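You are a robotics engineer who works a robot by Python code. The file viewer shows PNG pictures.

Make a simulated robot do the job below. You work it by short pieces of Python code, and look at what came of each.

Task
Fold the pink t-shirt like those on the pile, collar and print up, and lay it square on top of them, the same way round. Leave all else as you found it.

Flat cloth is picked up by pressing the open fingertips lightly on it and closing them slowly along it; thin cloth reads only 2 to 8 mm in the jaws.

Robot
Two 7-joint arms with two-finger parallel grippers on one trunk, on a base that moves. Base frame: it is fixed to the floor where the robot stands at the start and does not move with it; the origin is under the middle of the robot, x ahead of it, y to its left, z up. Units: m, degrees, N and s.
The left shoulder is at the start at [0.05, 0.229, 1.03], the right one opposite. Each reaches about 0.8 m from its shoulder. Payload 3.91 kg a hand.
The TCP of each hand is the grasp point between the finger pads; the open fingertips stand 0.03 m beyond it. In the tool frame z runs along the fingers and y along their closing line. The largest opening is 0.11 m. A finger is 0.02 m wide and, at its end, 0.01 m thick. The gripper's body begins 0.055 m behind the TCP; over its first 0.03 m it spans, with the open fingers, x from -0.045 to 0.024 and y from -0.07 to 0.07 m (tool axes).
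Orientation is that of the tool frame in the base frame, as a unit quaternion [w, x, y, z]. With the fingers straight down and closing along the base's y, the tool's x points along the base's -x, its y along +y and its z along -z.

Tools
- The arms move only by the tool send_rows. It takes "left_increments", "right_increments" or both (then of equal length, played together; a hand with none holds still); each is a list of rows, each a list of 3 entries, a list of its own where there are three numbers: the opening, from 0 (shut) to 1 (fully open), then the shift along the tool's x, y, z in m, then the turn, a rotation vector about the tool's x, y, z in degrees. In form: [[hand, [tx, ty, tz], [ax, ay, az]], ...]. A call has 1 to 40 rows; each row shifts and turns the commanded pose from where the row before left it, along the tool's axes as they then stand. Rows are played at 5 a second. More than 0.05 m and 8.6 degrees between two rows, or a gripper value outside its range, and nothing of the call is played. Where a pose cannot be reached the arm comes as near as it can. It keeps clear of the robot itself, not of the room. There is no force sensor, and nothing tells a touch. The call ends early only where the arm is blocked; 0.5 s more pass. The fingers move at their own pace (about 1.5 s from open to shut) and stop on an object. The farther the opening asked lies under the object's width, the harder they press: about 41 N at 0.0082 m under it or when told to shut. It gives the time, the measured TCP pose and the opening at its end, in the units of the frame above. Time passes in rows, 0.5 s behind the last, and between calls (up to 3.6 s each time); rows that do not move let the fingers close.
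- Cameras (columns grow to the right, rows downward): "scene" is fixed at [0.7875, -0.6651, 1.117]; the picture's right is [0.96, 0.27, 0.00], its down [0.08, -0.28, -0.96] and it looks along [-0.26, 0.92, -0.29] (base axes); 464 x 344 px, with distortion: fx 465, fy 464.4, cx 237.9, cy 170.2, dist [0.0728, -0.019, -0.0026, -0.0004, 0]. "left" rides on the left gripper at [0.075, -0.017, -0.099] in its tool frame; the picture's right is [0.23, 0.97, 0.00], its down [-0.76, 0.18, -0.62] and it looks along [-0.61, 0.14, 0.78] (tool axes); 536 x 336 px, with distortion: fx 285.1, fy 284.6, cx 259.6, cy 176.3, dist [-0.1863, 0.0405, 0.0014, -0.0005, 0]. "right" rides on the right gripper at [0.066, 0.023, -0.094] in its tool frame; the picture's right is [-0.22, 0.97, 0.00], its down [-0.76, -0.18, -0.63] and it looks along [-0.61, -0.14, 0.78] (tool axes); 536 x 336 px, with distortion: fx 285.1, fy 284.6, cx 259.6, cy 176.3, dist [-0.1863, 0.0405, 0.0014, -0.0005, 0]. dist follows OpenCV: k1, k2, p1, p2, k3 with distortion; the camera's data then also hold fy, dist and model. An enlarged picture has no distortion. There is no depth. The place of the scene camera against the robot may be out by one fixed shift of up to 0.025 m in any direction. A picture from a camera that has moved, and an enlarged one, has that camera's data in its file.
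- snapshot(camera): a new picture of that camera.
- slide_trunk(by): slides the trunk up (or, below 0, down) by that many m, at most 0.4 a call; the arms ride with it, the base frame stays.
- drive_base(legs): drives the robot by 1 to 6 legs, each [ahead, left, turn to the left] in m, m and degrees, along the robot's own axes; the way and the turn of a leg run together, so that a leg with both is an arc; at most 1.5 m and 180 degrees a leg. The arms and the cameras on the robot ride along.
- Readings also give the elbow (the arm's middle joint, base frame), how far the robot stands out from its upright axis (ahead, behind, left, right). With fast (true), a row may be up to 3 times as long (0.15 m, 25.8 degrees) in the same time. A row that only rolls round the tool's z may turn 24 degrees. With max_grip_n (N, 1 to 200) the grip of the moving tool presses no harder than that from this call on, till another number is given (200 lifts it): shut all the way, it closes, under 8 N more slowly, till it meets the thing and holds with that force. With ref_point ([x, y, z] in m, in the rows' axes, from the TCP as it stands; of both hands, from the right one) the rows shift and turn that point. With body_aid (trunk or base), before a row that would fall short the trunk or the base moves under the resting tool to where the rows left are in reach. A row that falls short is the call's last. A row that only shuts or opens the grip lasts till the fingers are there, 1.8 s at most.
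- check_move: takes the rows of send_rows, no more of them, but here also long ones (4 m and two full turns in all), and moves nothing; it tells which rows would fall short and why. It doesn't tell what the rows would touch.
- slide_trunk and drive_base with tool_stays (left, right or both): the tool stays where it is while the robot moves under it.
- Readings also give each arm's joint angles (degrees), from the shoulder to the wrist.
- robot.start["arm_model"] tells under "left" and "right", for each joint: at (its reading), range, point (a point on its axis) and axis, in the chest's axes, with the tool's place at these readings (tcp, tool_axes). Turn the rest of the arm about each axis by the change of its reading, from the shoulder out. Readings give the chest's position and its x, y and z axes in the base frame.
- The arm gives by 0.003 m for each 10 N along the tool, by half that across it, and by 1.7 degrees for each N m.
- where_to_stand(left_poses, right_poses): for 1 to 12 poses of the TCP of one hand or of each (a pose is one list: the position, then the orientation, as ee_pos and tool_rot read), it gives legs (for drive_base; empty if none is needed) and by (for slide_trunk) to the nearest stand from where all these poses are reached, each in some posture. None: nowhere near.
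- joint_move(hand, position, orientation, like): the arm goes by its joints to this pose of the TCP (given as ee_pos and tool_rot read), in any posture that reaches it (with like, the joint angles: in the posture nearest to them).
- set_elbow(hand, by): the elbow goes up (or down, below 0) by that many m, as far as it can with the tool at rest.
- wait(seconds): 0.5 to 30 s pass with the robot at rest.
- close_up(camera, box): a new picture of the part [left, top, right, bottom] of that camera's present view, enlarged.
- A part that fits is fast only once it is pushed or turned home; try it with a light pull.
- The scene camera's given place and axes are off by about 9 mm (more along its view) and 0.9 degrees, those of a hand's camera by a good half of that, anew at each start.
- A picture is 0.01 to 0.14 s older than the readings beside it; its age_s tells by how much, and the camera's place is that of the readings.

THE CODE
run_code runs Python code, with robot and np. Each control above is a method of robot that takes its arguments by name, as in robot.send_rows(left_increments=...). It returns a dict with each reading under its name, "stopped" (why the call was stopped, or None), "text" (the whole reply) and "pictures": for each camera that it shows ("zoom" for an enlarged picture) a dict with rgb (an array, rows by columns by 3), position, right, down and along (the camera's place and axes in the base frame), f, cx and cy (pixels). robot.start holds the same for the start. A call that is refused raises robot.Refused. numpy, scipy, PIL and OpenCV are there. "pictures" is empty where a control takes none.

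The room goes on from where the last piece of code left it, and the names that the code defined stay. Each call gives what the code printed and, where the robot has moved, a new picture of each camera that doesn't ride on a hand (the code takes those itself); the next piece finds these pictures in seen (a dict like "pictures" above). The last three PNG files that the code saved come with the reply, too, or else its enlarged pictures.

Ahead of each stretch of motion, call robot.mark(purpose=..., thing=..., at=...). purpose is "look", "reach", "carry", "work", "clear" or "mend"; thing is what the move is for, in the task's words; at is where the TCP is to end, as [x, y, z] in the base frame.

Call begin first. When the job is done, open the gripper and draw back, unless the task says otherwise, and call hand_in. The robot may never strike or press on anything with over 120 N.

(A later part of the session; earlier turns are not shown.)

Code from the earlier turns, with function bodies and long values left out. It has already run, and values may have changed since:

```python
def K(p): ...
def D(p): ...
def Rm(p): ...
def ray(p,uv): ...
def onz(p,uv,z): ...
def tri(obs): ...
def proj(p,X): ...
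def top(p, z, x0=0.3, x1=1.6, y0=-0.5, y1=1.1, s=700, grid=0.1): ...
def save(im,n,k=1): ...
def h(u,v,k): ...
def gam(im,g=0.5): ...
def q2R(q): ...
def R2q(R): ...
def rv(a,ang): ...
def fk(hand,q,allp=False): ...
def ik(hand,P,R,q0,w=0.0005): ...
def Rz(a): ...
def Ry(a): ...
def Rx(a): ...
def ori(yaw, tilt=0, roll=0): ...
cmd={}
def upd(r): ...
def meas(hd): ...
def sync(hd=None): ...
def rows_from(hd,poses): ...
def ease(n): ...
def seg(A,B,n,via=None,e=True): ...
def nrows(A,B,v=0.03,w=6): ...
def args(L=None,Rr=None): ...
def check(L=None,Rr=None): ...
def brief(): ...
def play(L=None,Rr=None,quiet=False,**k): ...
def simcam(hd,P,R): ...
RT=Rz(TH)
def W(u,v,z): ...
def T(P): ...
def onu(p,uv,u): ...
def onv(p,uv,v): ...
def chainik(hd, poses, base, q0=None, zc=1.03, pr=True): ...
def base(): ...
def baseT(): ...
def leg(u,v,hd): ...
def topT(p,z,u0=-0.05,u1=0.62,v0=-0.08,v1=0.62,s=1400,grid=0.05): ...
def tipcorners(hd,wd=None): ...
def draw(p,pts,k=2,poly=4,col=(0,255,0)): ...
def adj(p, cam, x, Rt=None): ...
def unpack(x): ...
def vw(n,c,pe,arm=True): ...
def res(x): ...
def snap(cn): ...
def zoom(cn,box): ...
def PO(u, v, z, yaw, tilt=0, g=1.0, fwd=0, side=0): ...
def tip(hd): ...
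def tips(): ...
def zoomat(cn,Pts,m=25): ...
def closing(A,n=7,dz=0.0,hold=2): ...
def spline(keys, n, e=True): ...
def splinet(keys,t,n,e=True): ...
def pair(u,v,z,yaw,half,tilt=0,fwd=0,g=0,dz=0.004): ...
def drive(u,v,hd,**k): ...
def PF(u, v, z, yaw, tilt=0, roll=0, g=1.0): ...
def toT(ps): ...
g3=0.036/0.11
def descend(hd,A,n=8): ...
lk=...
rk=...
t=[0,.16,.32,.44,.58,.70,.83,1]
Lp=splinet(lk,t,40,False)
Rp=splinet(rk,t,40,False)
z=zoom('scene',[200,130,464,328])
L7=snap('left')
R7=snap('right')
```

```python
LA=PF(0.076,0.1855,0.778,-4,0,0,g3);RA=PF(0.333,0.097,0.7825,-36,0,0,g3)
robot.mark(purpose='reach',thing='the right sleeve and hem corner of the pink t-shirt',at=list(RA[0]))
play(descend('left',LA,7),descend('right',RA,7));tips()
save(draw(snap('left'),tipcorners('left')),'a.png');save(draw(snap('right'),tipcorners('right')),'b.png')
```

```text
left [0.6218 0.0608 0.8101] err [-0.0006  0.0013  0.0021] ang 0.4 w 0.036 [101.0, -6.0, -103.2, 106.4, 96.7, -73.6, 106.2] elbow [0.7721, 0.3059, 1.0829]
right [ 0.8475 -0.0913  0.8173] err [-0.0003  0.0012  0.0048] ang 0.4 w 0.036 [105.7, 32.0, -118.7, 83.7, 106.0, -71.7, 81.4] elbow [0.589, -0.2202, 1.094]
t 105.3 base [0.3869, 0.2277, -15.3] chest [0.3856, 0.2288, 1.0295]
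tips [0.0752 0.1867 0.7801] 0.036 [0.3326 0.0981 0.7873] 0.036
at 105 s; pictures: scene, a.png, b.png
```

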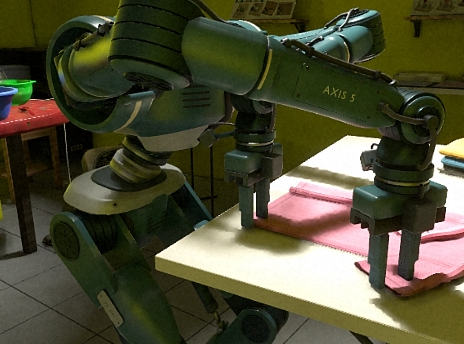

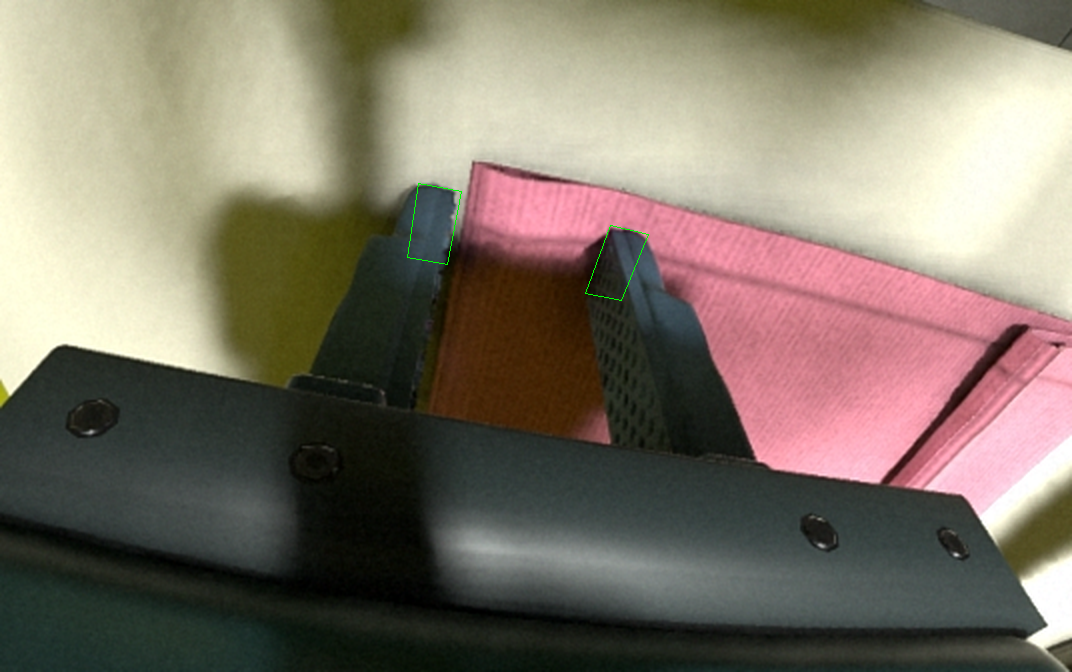

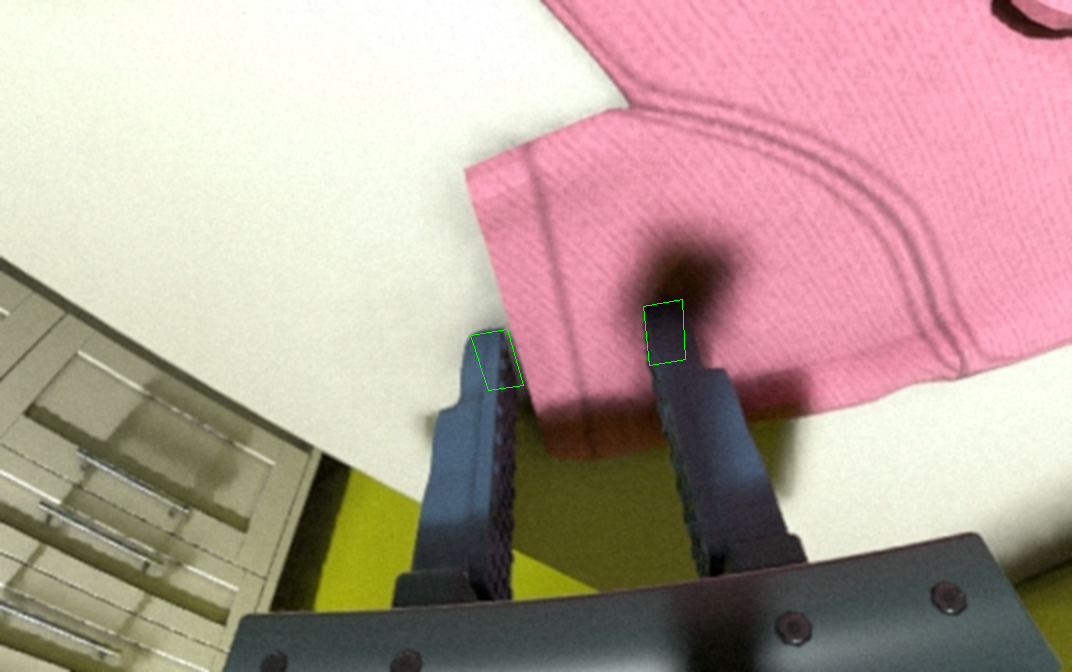

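```python
def closing2(A,shift,n=8,dz=0.0):
    out=[]
    for i in range(1,n+1): out.append([A[0]+RT@np.array([shift[0],shift[1],0])*min(1,i/(n-1))+np.array([0,0,dz*min(1,i/2)]),A[1],A[2]*(1-i/n)])
    return out+[list(out[-1])]
robot.mark(purpose='work',thing='pinch the right side of the pink t-shirt',at=list(RA[0]))
play(closing2(cmd['left'],(0.001,0.013),8,0.0005),closing2(cmd['right'],(0.0076,0.0105),8,0.003));tips()
save(snap('left')['rgb'],'a.png',2);save(snap('right')['rgb'],'b.png',2)
save(topT(snap('left'),0.784,0.02,0.3,0.12,0.44,2300,0.02),'c.png')
```

```text
left [0.6257 0.0725 0.8102] err [-0.0011  0.0007  0.0017] ang 0.3 w 0.0032 [101.1, -3.5, -103.4, 108.9, 96.3, -73.2, 106.8] elbow [0.778, 0.319, 1.0839]
right [ 0.8575 -0.0826  0.8179] err [-0.0003  0.0017  0.0024] ang 0.4 w 0.0038 [104.9, 29.7, -117.9, 81.0, 106.4, -72.4, 81.4] elbow [0.5991, -0.211, 1.0921]
t 107.8 base [0.3869, 0.2277, -15.3] chest [0.3857, 0.2286, 1.0293]
tips [0.0758 0.1988 0.7802] 0.0032 [0.34   0.109  0.7879] 0.0038
at 108 s; pictures: scene, a.png, b.png, c.png
```

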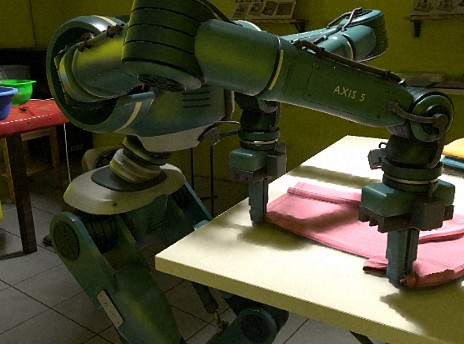

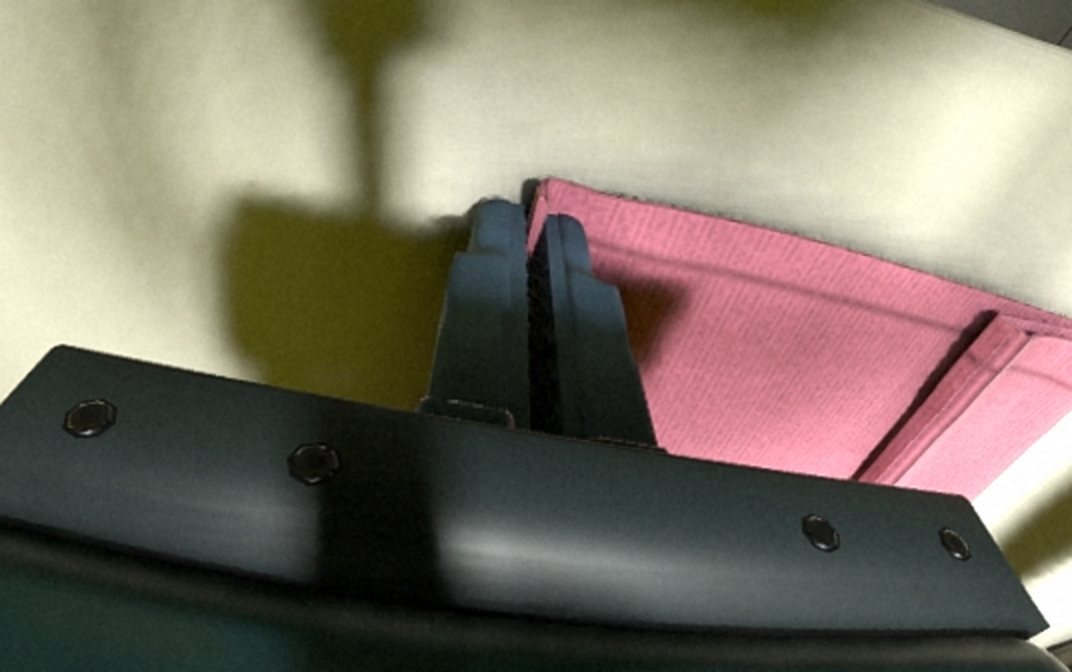

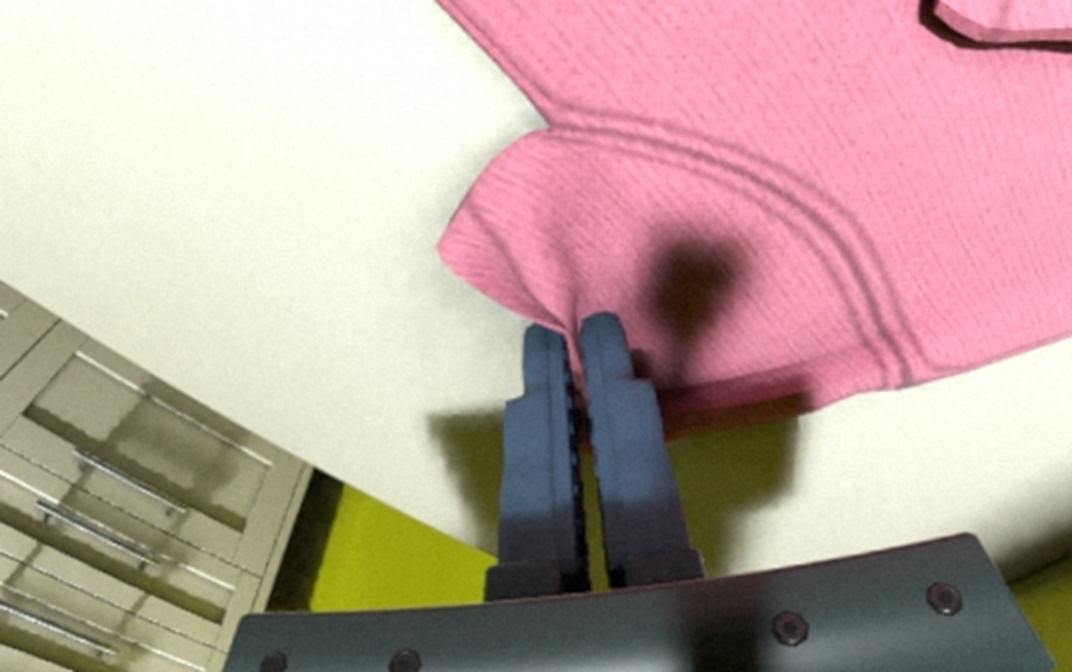

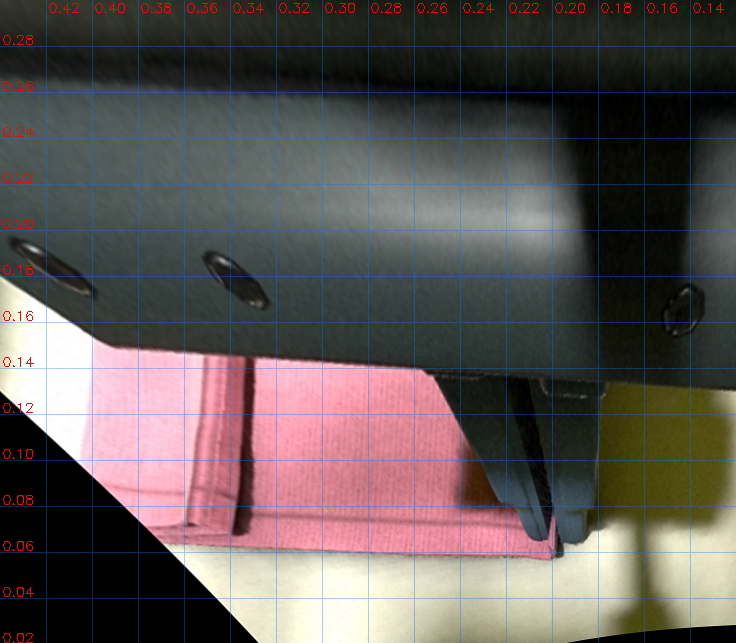

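```python
rk=[cmd['right'],PF(0.343,0.135,0.842,-29,20,-5,0),PF(0.348,0.203,0.878,-4,33,-8,0),PF(0.353,0.268,0.858,19,22,-24,0),PF(0.356,0.306,0.813,27,6,-40,0)]
lk=[cmd['left'],PF(0.077,0.207,0.805,-4,0,-8,0),PF(0.079,0.232,0.822,-4,0,-22,0),PF(0.081,0.262,0.818,-4,0,-37,0),PF(0.082,0.284,0.800,-4,0,-48,0)]
t=[0,.25,.5,.75,1]
Lp=splinet(lk,t,24,False);Rp=splinet(rk,t,24,False)
_=chainik('left',toT(lk),baseT());_=chainik('right',toT(rk),baseT())
r=robot.check_move(**args(Lp,Rp));print(r['text'])
if 'every row' in r['text']:
    robot.mark(purpose='work',thing='fold the right side of the pink t-shirt',at=list(Rp[-1][0]))
    play(Lp,Rp);tips()
    L8=snap('left');R8=snap('right');z=zoom('scene',[200,130,464,328])
    save(np.vstack([L8['rgb'],R8['rgb']]),'a.png',1.6)
    save(gam(z['rgb'],0.75),'b.png',3);save(topT(z,0.787,-0.02,0.46,0.1,0.5,2000,0.02),'c.png')
```

```text
left [0.077 0.198 0.808] e 0.000 0.0 [ 101.   -4. -104.  109.   96.  -73.  107.] elbow [0.16 0.47 1.08] wrist [0.08 0.2  1.  ]
left [0.077 0.211 0.835] e 0.000 0.0 [ 102.    5. -100.  116.   94.  -69.  107.] elbow [0.16 0.52 1.09] wrist [0.08 0.24 1.02]
left [0.08  0.243 0.85 ] e 0.000 0.0 [ 99.  20. -98. 128.  88. -59. 105.] elbow [0.15 0.6  1.07] wrist [0.08 0.31 1.03]
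left [0.082 0.28  0.842] e 0.000 0.0 [  92.   38. -100.  136.   81.  -46.   96.] elbow [0.11 0.69 1.03] wrist [0.09 0.39 0.99]
left [0.084 0.306 0.82 ] e 0.000 0.0 [  84.   50. -104.  137.   81.  -33.   80.] elbow [0.07 0.74 1.  ] wrist [0.09 0.45 0.95]
right [0.341 0.107 0.816] e 0.000 0.0 [ 105.   30. -118.   81.  106.  -72.   81.] elbow [ 0.12 -0.08  1.09] wrist [0.34 0.11 1.01]
right [0.335 0.142 0.87 ] e 0.000 0.0 [ 114.   23. -120.   92.   92.  -76.   93.] elbow [ 0.12 -0.05  1.14] wrist [0.29 0.19 1.05]
right [0.332 0.208 0.903] e 0.000 0.0 [ 119.   18. -119.  101.   79.  -70.   86.] elbow [ 0.12 -0.02  1.17] wrist [0.23 0.24 1.06]
right [0.339 0.275 0.883] e 0.000 0.0 [ 112.    4. -114.   86.   82.  -78.   58.] elbow [0.15 0.05 1.14] wrist [0.25 0.32 1.04]
right [0.344 0.322 0.836] e 0.000 0.0 [ 101.  -18. -119.   57.   84.  -92.   43.] elbow [0.14 0.17 1.07] wrist [0.27 0.42 0.98]
every row is in reach
left [0.6601 0.1761 0.8188] err [-0.0009  0.0019 -0.0013] ang 0.4 w 0.0032 [84.3, 50.7, -104.4, 137.3, 80.6, -32.6, 80.8] elbow [0.7581, 0.5999, 1.0031]
right [0.917  0.1221 0.8353] err [-0.      0.0006 -0.0006] ang 0.1 w 0.0035 [102.3, -18.7, -121.9, 56.4, 86.9, -90.7, 42.6] elbow [0.678, 0.0301, 1.0801]
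t 113.2 base [0.3869, 0.2277, -15.3] chest [0.3862, 0.2282, 1.0294]
tips [0.0806 0.2857 0.7986] 0.0032 [0.3559 0.3065 0.8125] 0.0035
at 113 s; pictures: scene, a.png, b.png, c.png
```

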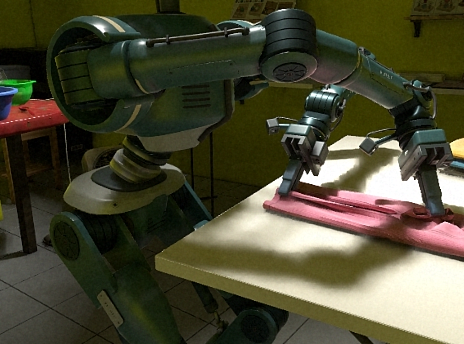

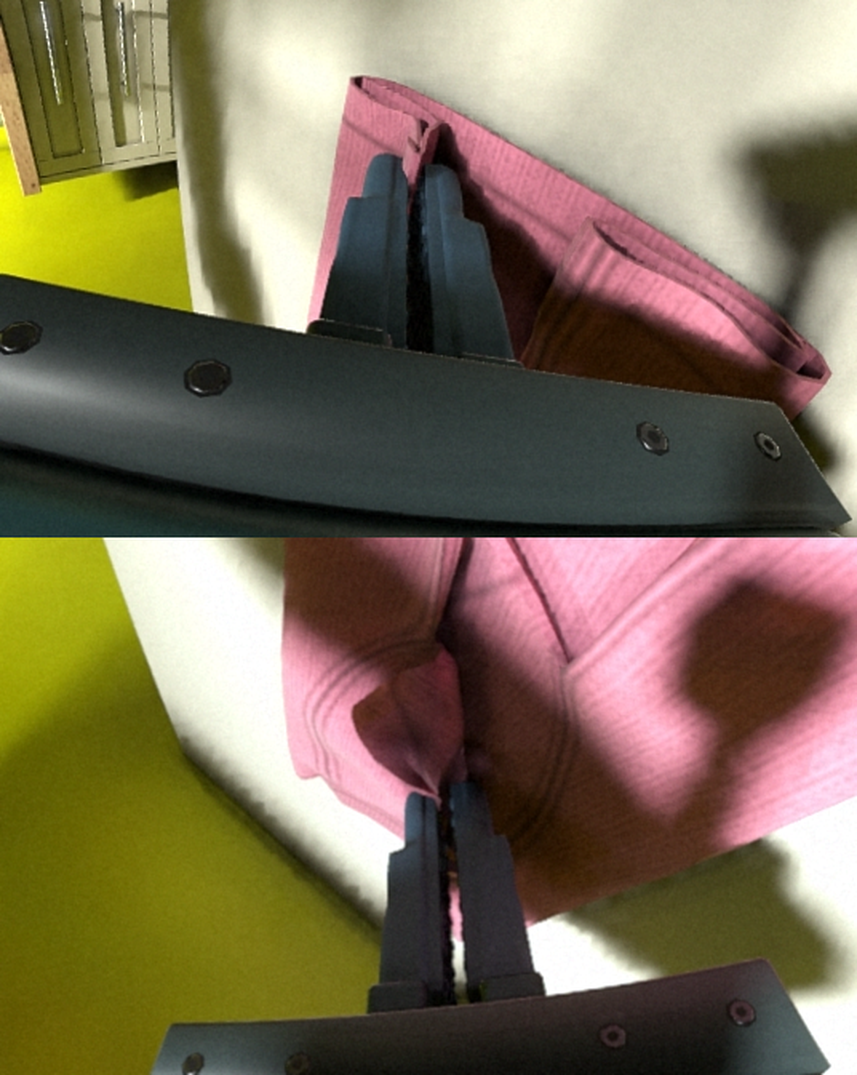

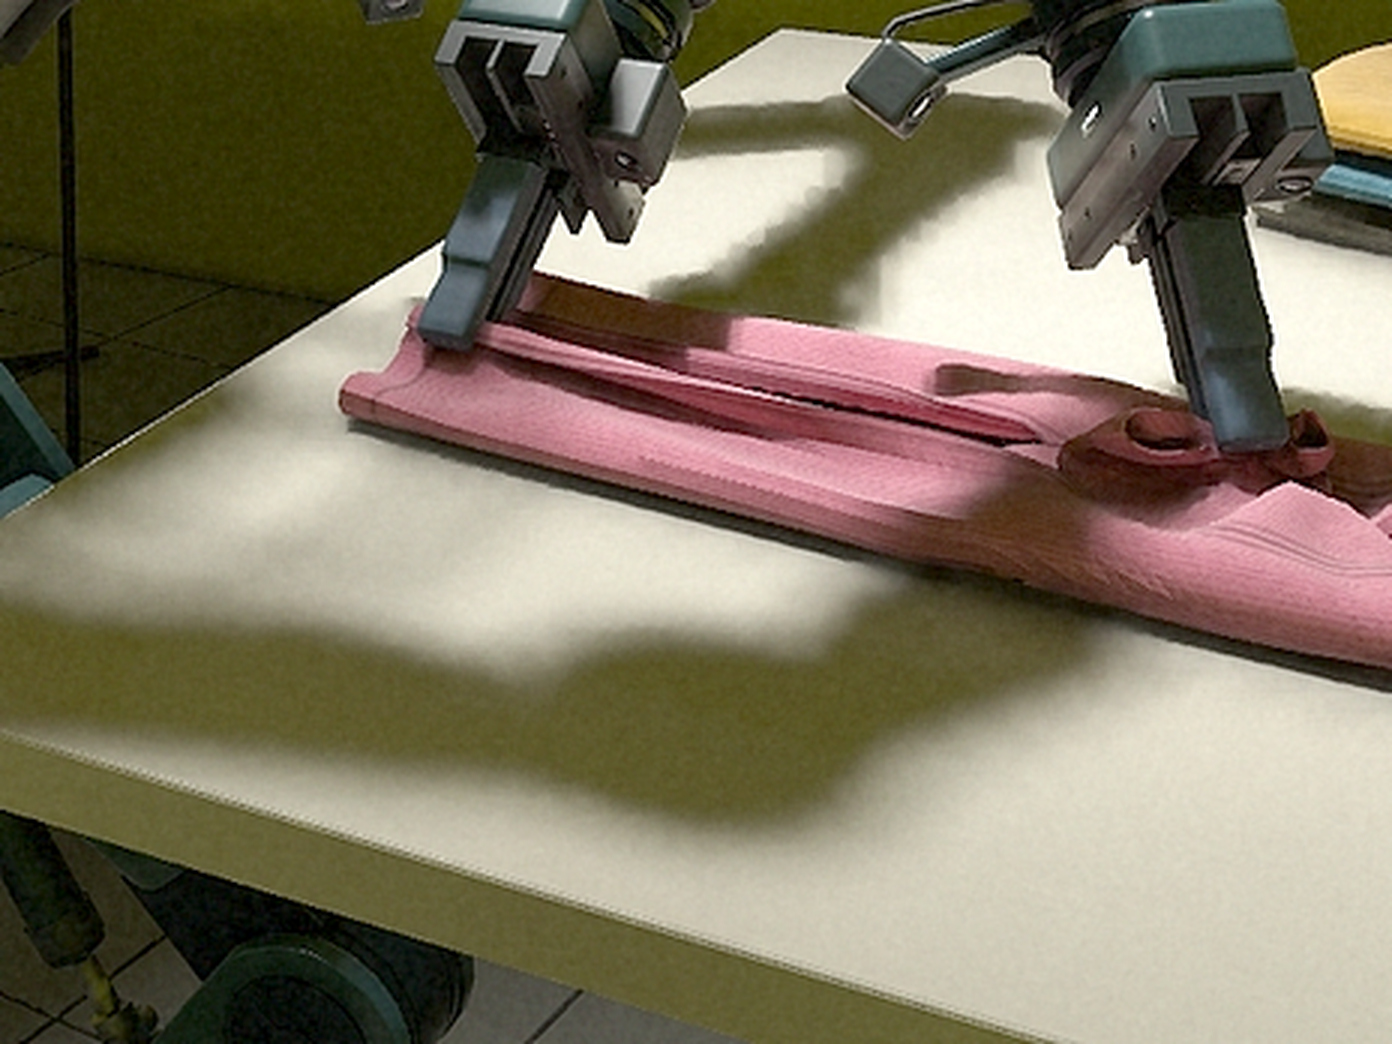

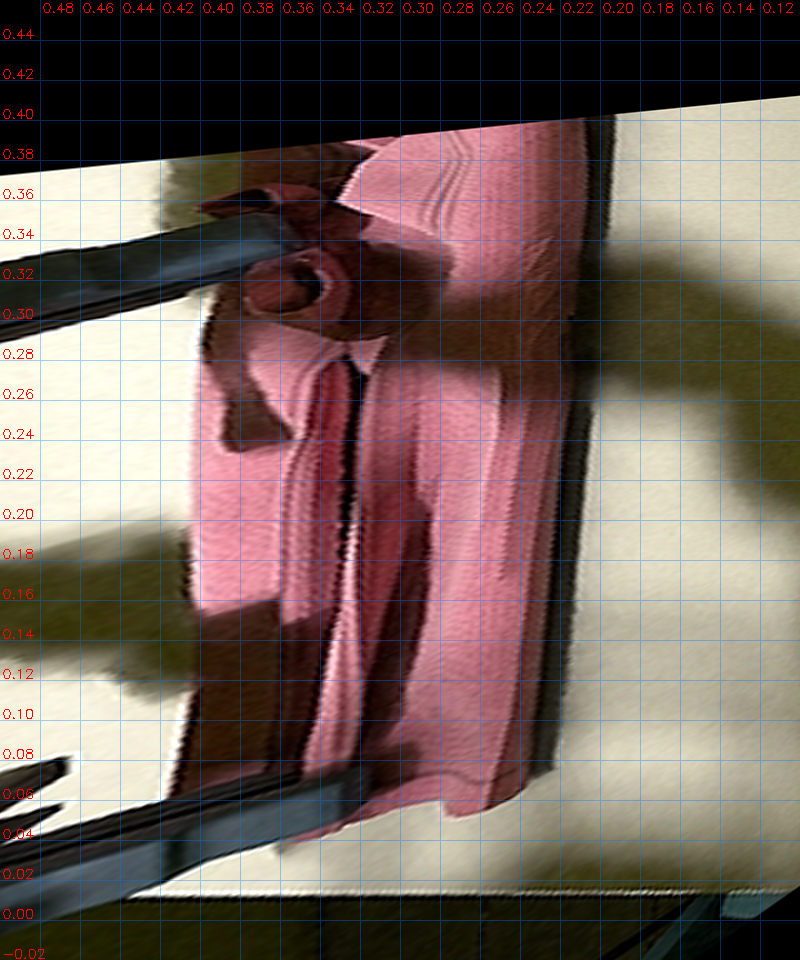

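```python
save(topT(L8,0.786,0.02,0.24,0.18,0.44,3000,0.02),'a.png');save(topT(R8,0.795,0.22,0.52,0.16,0.44,3000,0.02),'b.png')
```

```text
at 113 s; pictures: a.png, b.png
```

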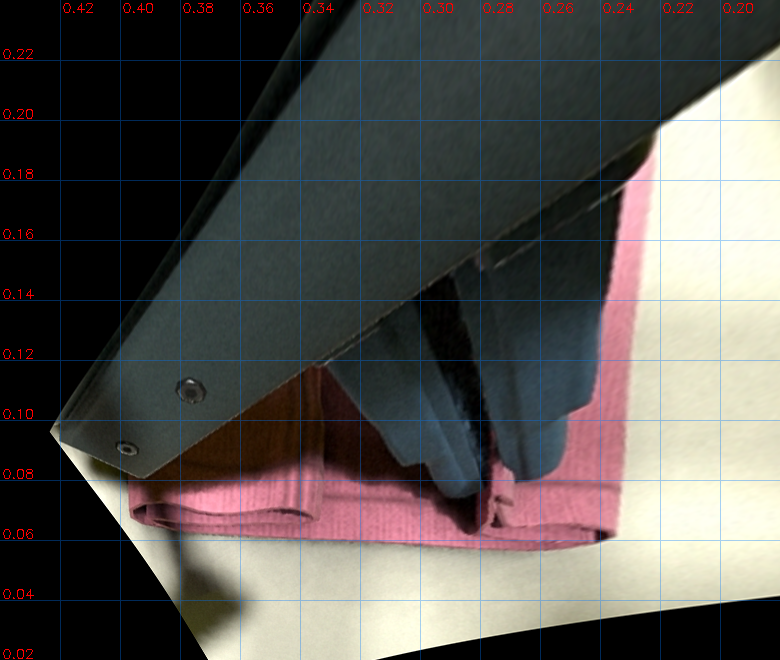

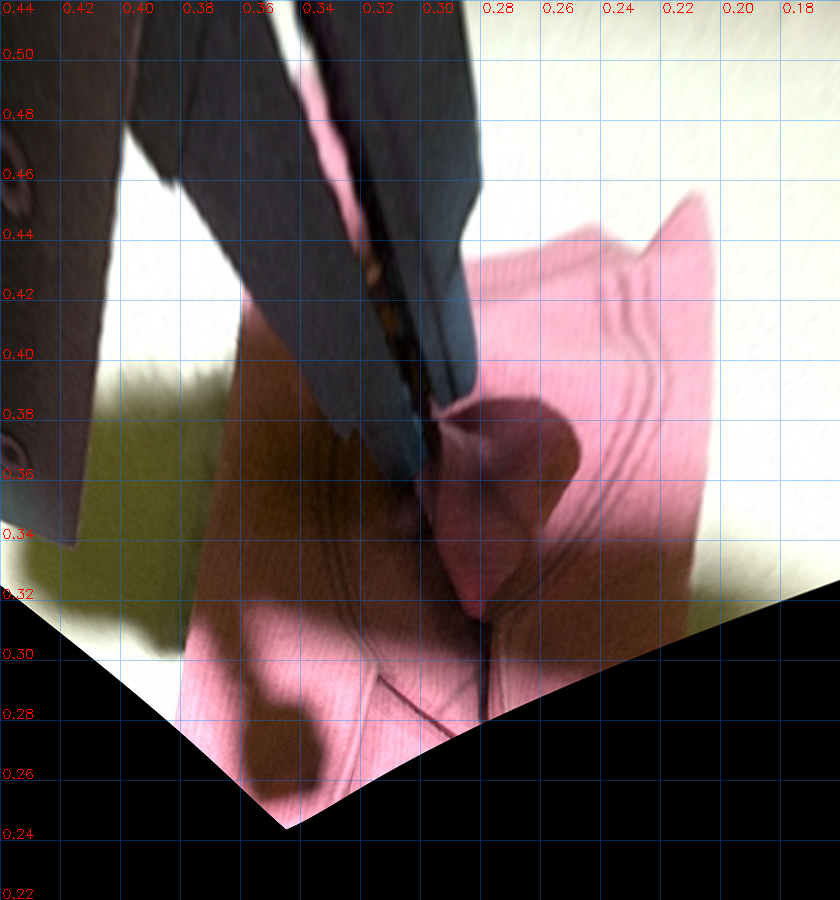

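```python
lk=[cmd['left'],PF(0.082,0.285,0.800,-4,0,-48,0.1),PF(0.082,0.290,0.804,-4,0,-48,0.24),PF(0.083,0.305,0.810,-4,0,-46,0.3),PF(0.087,0.335,0.835,-6,0,-38,0.33),PF(0.10,0.375,0.875,-12,0,-20,0.33)]
rk=[cmd['right'],PF(0.356,0.307,0.811,27,6,-40,0.1),PF(0.354,0.311,0.812,27,6,-38,0.24),PF(0.347,0.325,0.816,27,6,-33,0.32),PF(0.343,0.325,0.845,24,5,-22,0.33),PF(0.34,0.295,0.875,15,3,-8,0.33)]
t=[0,.15,.35,.55,.78,1]
Lp=splinet(lk,t,13,False);Rp=splinet(rk,t,13,False)
r=robot.check_move(**args(Lp,Rp));print(r['text'])
robot.mark(purpose='clear',thing='the right side of the pink t-shirt',at=list(Rp[-1][0]))
play(Lp,Rp);tips()
L9=snap('left');R9=snap('right');z=zoom('scene',[240,150,464,300])
save(np.vstack([L9['rgb'],R9['rgb']]),'a.png',1.6)
save(gam(z['rgb'],0.75),'b.png',3);save(topT(R9,0.795,0.22,0.52,0.16,0.44,3000,0.02),'c.png')
```

```text
every row is in reach
left [0.6988 0.2469 0.9026] err [-0.0005  0.0014 -0.0006] ang 0.3 w 0.036 [107.6, 51.2, -97.0, 134.5, 109.7, -68.6, 68.9] elbow [0.749, 0.604, 1.0921]
right [0.9044 0.1021 0.9047] err [0.0002 0.001  0.    ] ang 0.4 w 0.0364 [103.5, 0.7, -100.1, 62.6, 99.0, -91.4, 45.0] elbow [0.6697, -0.0699, 1.1]
t 116.5 base [0.3869, 0.2278, -15.3] chest [0.3863, 0.2284, 1.0304]
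tips [0.099  0.3763 0.8744] 0.036 [0.3397 0.296  0.875 ] 0.0364
at 117 s; pictures: scene, a.png, b.png, c.png
```

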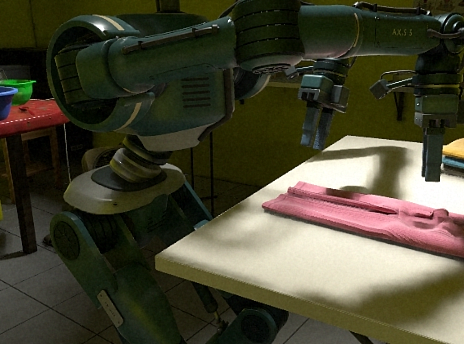

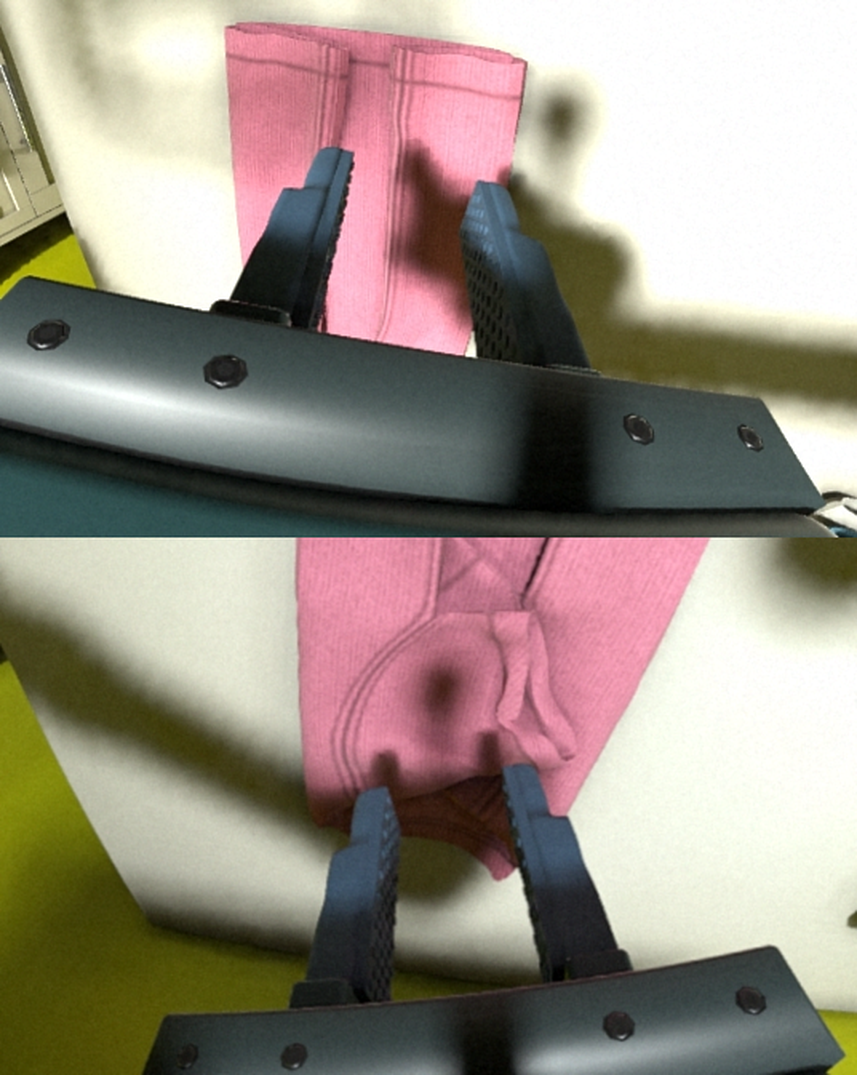

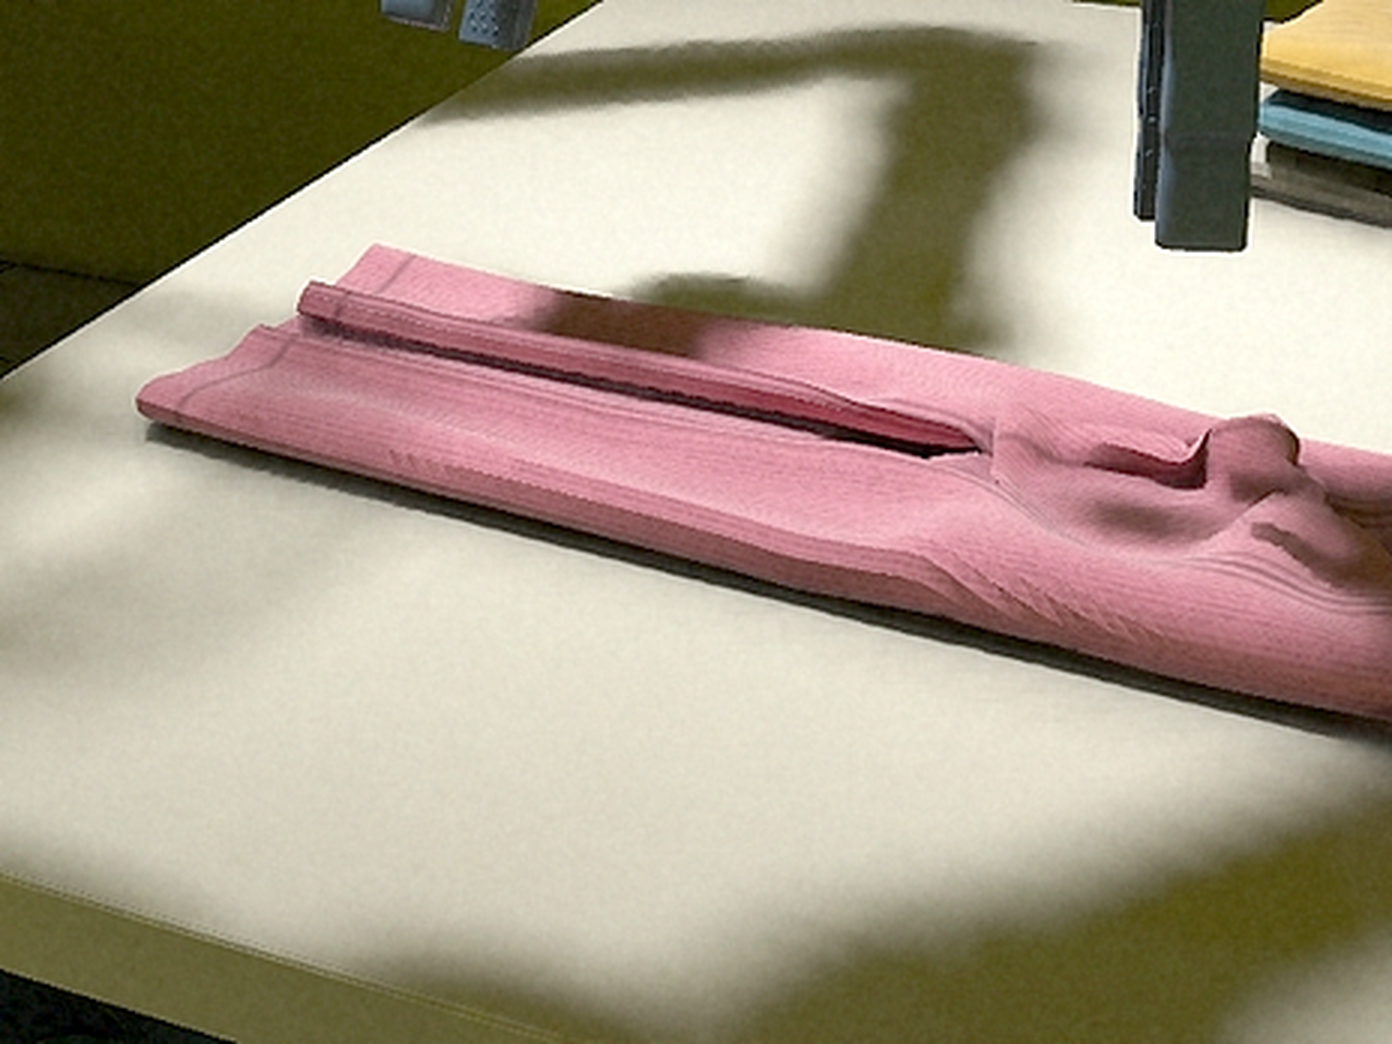

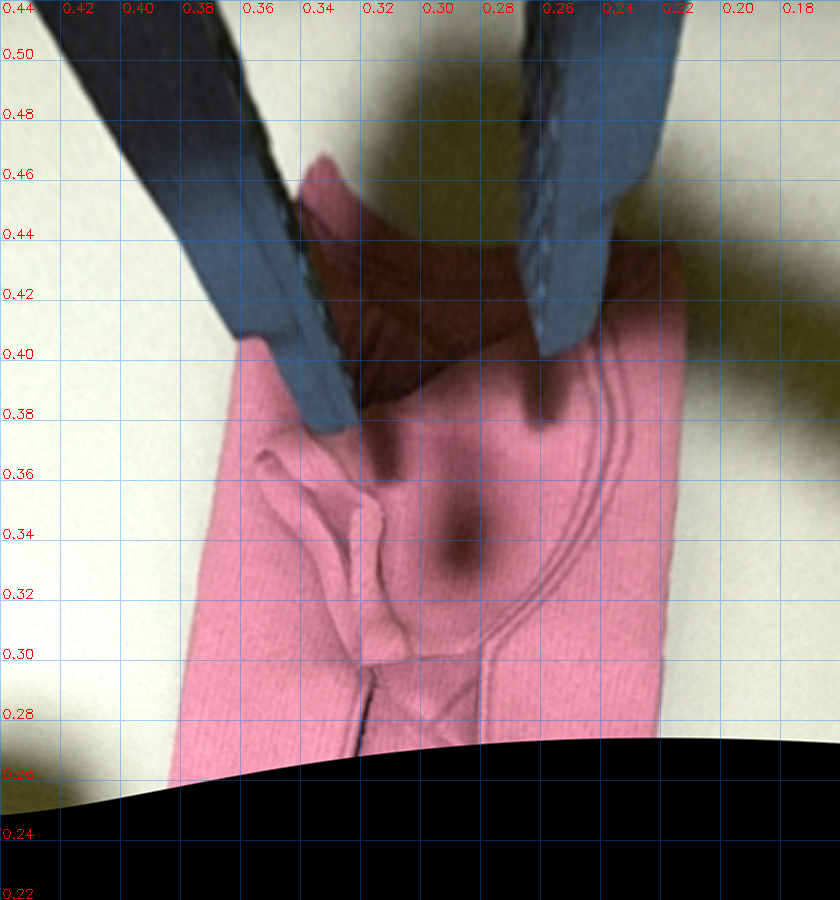

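```python
g5=0.044/0.11
LA=PO(0.418,0.348,0.845,-94.5,12,g5);RA=PO(0.420,0.226,0.85,85.5,12,g5)
lk=[cmd['left'],PO(0.24,0.40,0.885,-55,8,0.36),PO(0.36,0.375,0.87,-88,12,g5),LA]
rk=[cmd['right'],PO(0.385,0.235,0.88,55,8,0.36),PO(0.412,0.222,0.865,83,12,g5),RA]
t=[0,.4,.75,1]
Lp=splinet(lk,t,18);Rp=splinet(rk,t,18)
_=chainik('left',toT(lk),baseT());_=chainik('right',toT(rk),baseT())
r=robot.check_move(**args(Lp,Rp));print(r['text'],max(np.linalg.norm(x[2]) for x in rows_from('left',Lp)))
if 'every row' in r['text']:
    robot.mark(purpose='reach',thing='the shoulders of the pink t-shirt',at=list(RA[0]))
    play(Lp,Rp);tips()
    L10=snap('left');R10=snap('right')
    save(np.vstack([L10['rgb'],R10['rgb']]),'a.png',1.8)
    save(topT(L10,0.787,0.26,0.52,0.16,0.44,3000,0.02),'b.png');save(topT(R10,0.794,0.26,0.52,0.16,0.44,3000,0.02),'c.png')
```

```text
left [0.102 0.385 0.903] e 0.000 0.0 [108.  51. -97. 135. 110. -68.  69.] elbow [0.06 0.74 1.09] wrist [0.12 0.45 1.08]
left [0.238 0.403 0.915] e 0.000 0.0 [108.  40. -99. 110. 102. -81.  14.] elbow [0.1  0.7  1.11] wrist [0.22 0.43 1.1 ]
left [0.36  0.381 0.899] e 0.000 0.0 [ 99.  25. -94.  73. 106. -83. -41.] elbow [0.14 0.63 1.07] wrist [0.36 0.42 1.09]
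left [0.418 0.354 0.874] e 0.000 0.0 [ 95.  10. -94.  45. 106. -85. -60.] elbow [0.16 0.55 1.05] wrist [0.42 0.39 1.06]
right [0.337 0.299 0.905] e 0.000 0.0 [ 104.    1. -100.   63.   99.  -91.   45.] elbow [0.16 0.07 1.1 ] wrist [0.32 0.32 1.09]
right [0.383 0.232 0.91 ] e 0.000 0.0 [100.  14. -94.  63. 100. -85.  -6.] elbow [ 0.15 -0.    1.08] wrist [0.37 0.21 1.1 ]
right [0.411 0.216 0.894] e 0.000 0.0 [ 95.  13. -90.  51. 102. -85. -45.] elbow [0.16 0.01 1.06] wrist [0.41 0.18 1.08]
right [0.42  0.22  0.879] e 0.000 0.0 [ 94.  10. -91.  46. 102. -85. -50.] elbow [0.16 0.02 1.05] wrist [0.42 0.18 1.07]
every row is in reach 7.835154927015183
left [0.9963 0.1351 0.8735] err [-0.0006  0.0013 -0.0008] ang 0.3 w 0.0444 [93.7, 10.3, -91.7, 44.8, 104.0, -85.8, -60.1] elbow [0.802, 0.3889, 1.0491]
right [0.9624 0.0043 0.8786] err [-0.0007  0.0006 -0.0007] ang 0.3 w 0.0444 [93.6, 9.8, -90.1, 45.8, 101.2, -85.3, -50.0] elbow [0.662, -0.119, 1.0489]
t 120.7 base [0.3869, 0.2277, -15.3] chest [0.3863, 0.2284, 1.0296]
tips [0.417  0.349  0.8442] 0.0444 [0.4191 0.2263 0.8492] 0.0444
at 121 s; pictures: scene, a.png, b.png, c.png
```

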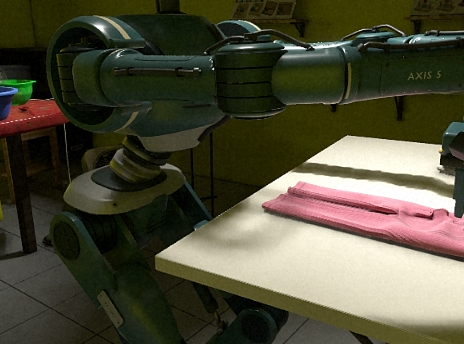

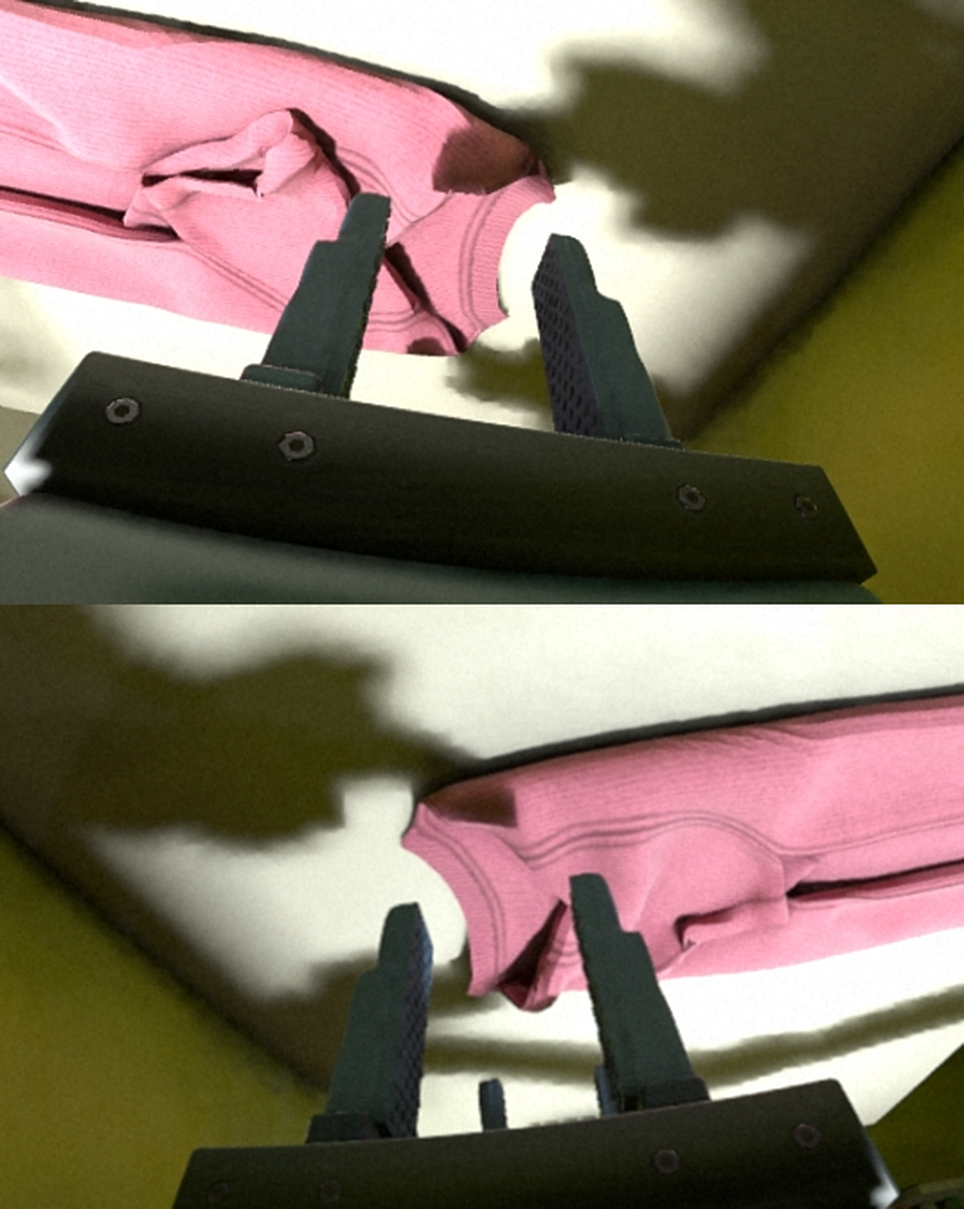

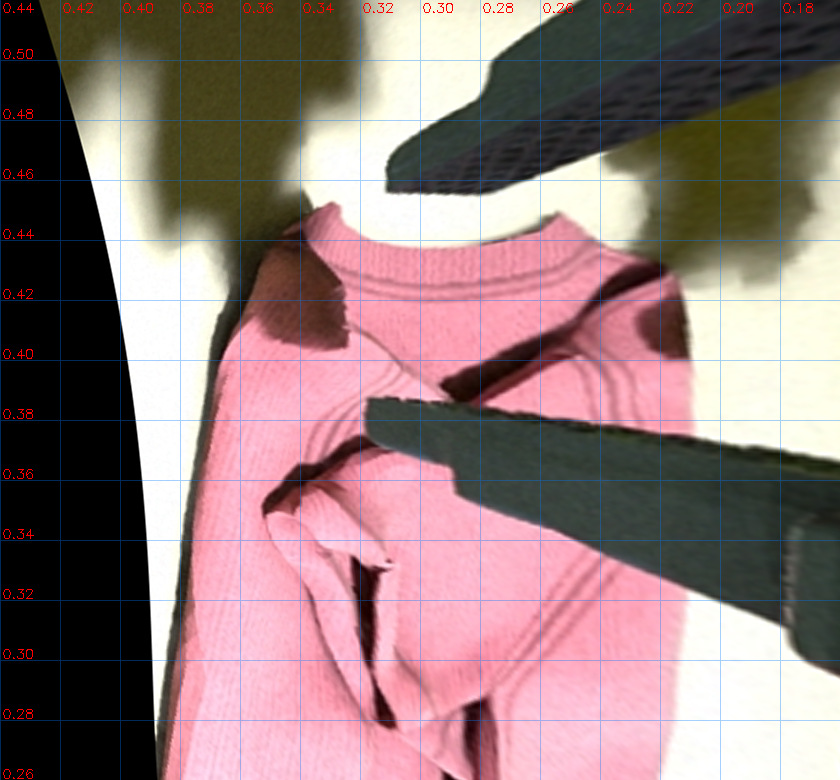

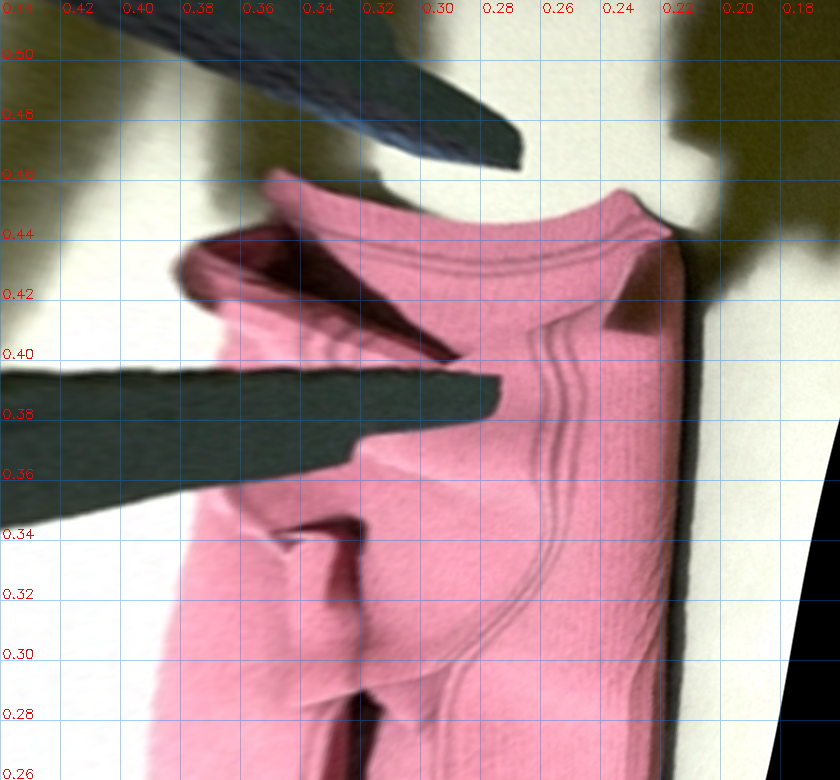

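```python
g40=0.04/0.11
LA=PO(0.427,0.347,0.780,-94.5,12,g40);RA=PO(0.433,0.227,0.787,85.5,12,g40)
Lp=descend('left',LA,6);Rp=descend('right',RA,6)
r=robot.check_move(**args(Lp,Rp));print(r['text'])
if 'every row' in r['text']:
    robot.mark(purpose='reach',thing='the shoulders of the pink t-shirt',at=list(RA[0]))
    play(Lp,Rp);tips()
    save(gam(snap('left')['rgb'],.8),'a.png',2);save(gam(snap('right')['rgb'],.8),'b.png',2)
```

```text
every row is in reach
left [1.0043 0.1321 0.8117] err [-0.001   0.0016  0.0024] ang 0.2 w 0.0434 [88.4, 7.3, -95.3, 38.7, 104.2, -80.2, -64.1] elbow [0.7992, 0.3729, 1.0202]
right [0.975  0.0019 0.8209] err [-0.0009  0.0006  0.0046] ang 0.2 w 0.0409 [88.4, 6.0, -92.5, 37.5, 101.0, -80.3, -55.3] elbow [0.6701, -0.0997, 1.021]
t 122.9 base [0.3869, 0.2277, -15.3] chest [0.3856, 0.2288, 1.0307]
tips [0.4255 0.3483 0.7824] 0.0434 [0.4319 0.2273 0.7915] 0.0409
at 123 s; pictures: scene, a.png, b.png
```

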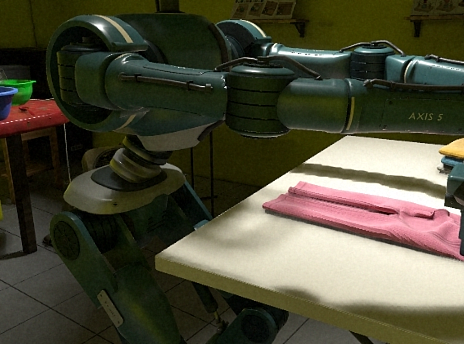

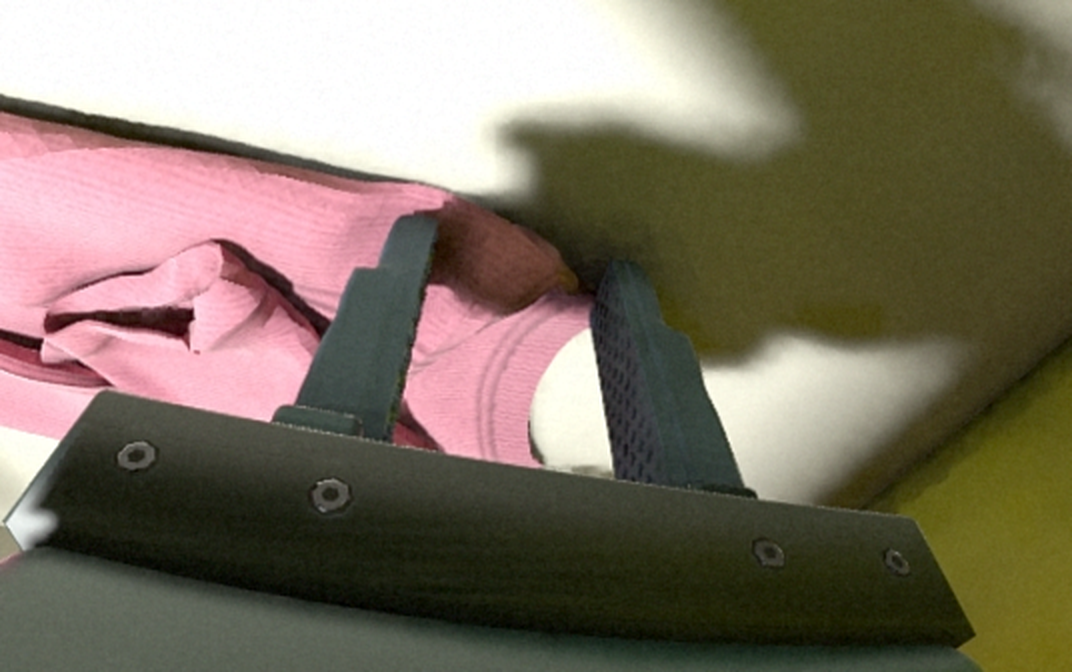

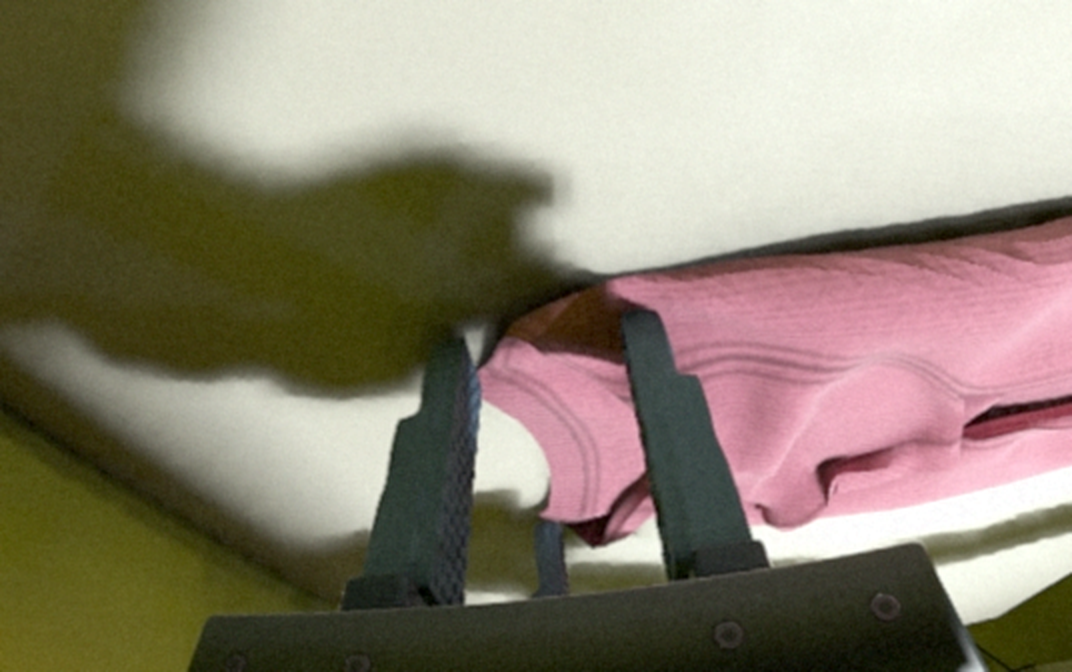

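```python
robot.mark(purpose='work',thing='pinch the shoulders of the pink t-shirt',at=list(RA[0]))
play(closing2(cmd['left'],(-0.008,0.0006),8,0.0005),closing2(cmd['right'],(-0.008,0.0006),8,0.0025));tips()
save(np.vstack([gam(snap('left')['rgb'],.8),gam(snap('right')['rgb'],.8)]),'a.png',1.8)
z=zoom('scene',[240,150,464,300]);save(topT(z,0.787,-0.02,0.46,0.1,0.5,2000,0.02),'c.png')
```

```text
left [0.9975 0.134  0.812 ] err [-0.0003  0.0008  0.0022] ang 0.3 w 0.0053 [88.7, 9.6, -95.5, 43.9, 103.5, -79.2, -61.3] elbow [0.802, 0.3851, 1.0221]
right [0.9682 0.0051 0.8212] err [-0.0001  0.0011  0.0024] ang 0.3 w 0.0056 [88.4, 8.3, -92.4, 42.7, 100.7, -79.6, -52.7] elbow [0.666, -0.1121, 1.021]
t 130.0 base [0.3869, 0.2277, -15.3] chest [0.3858, 0.2287, 1.0307]
tips [0.4187 0.3484 0.7826] 0.0053 [0.4245 0.2288 0.7919] 0.0056
at 130 s; pictures: scene, a.png, c.png
```

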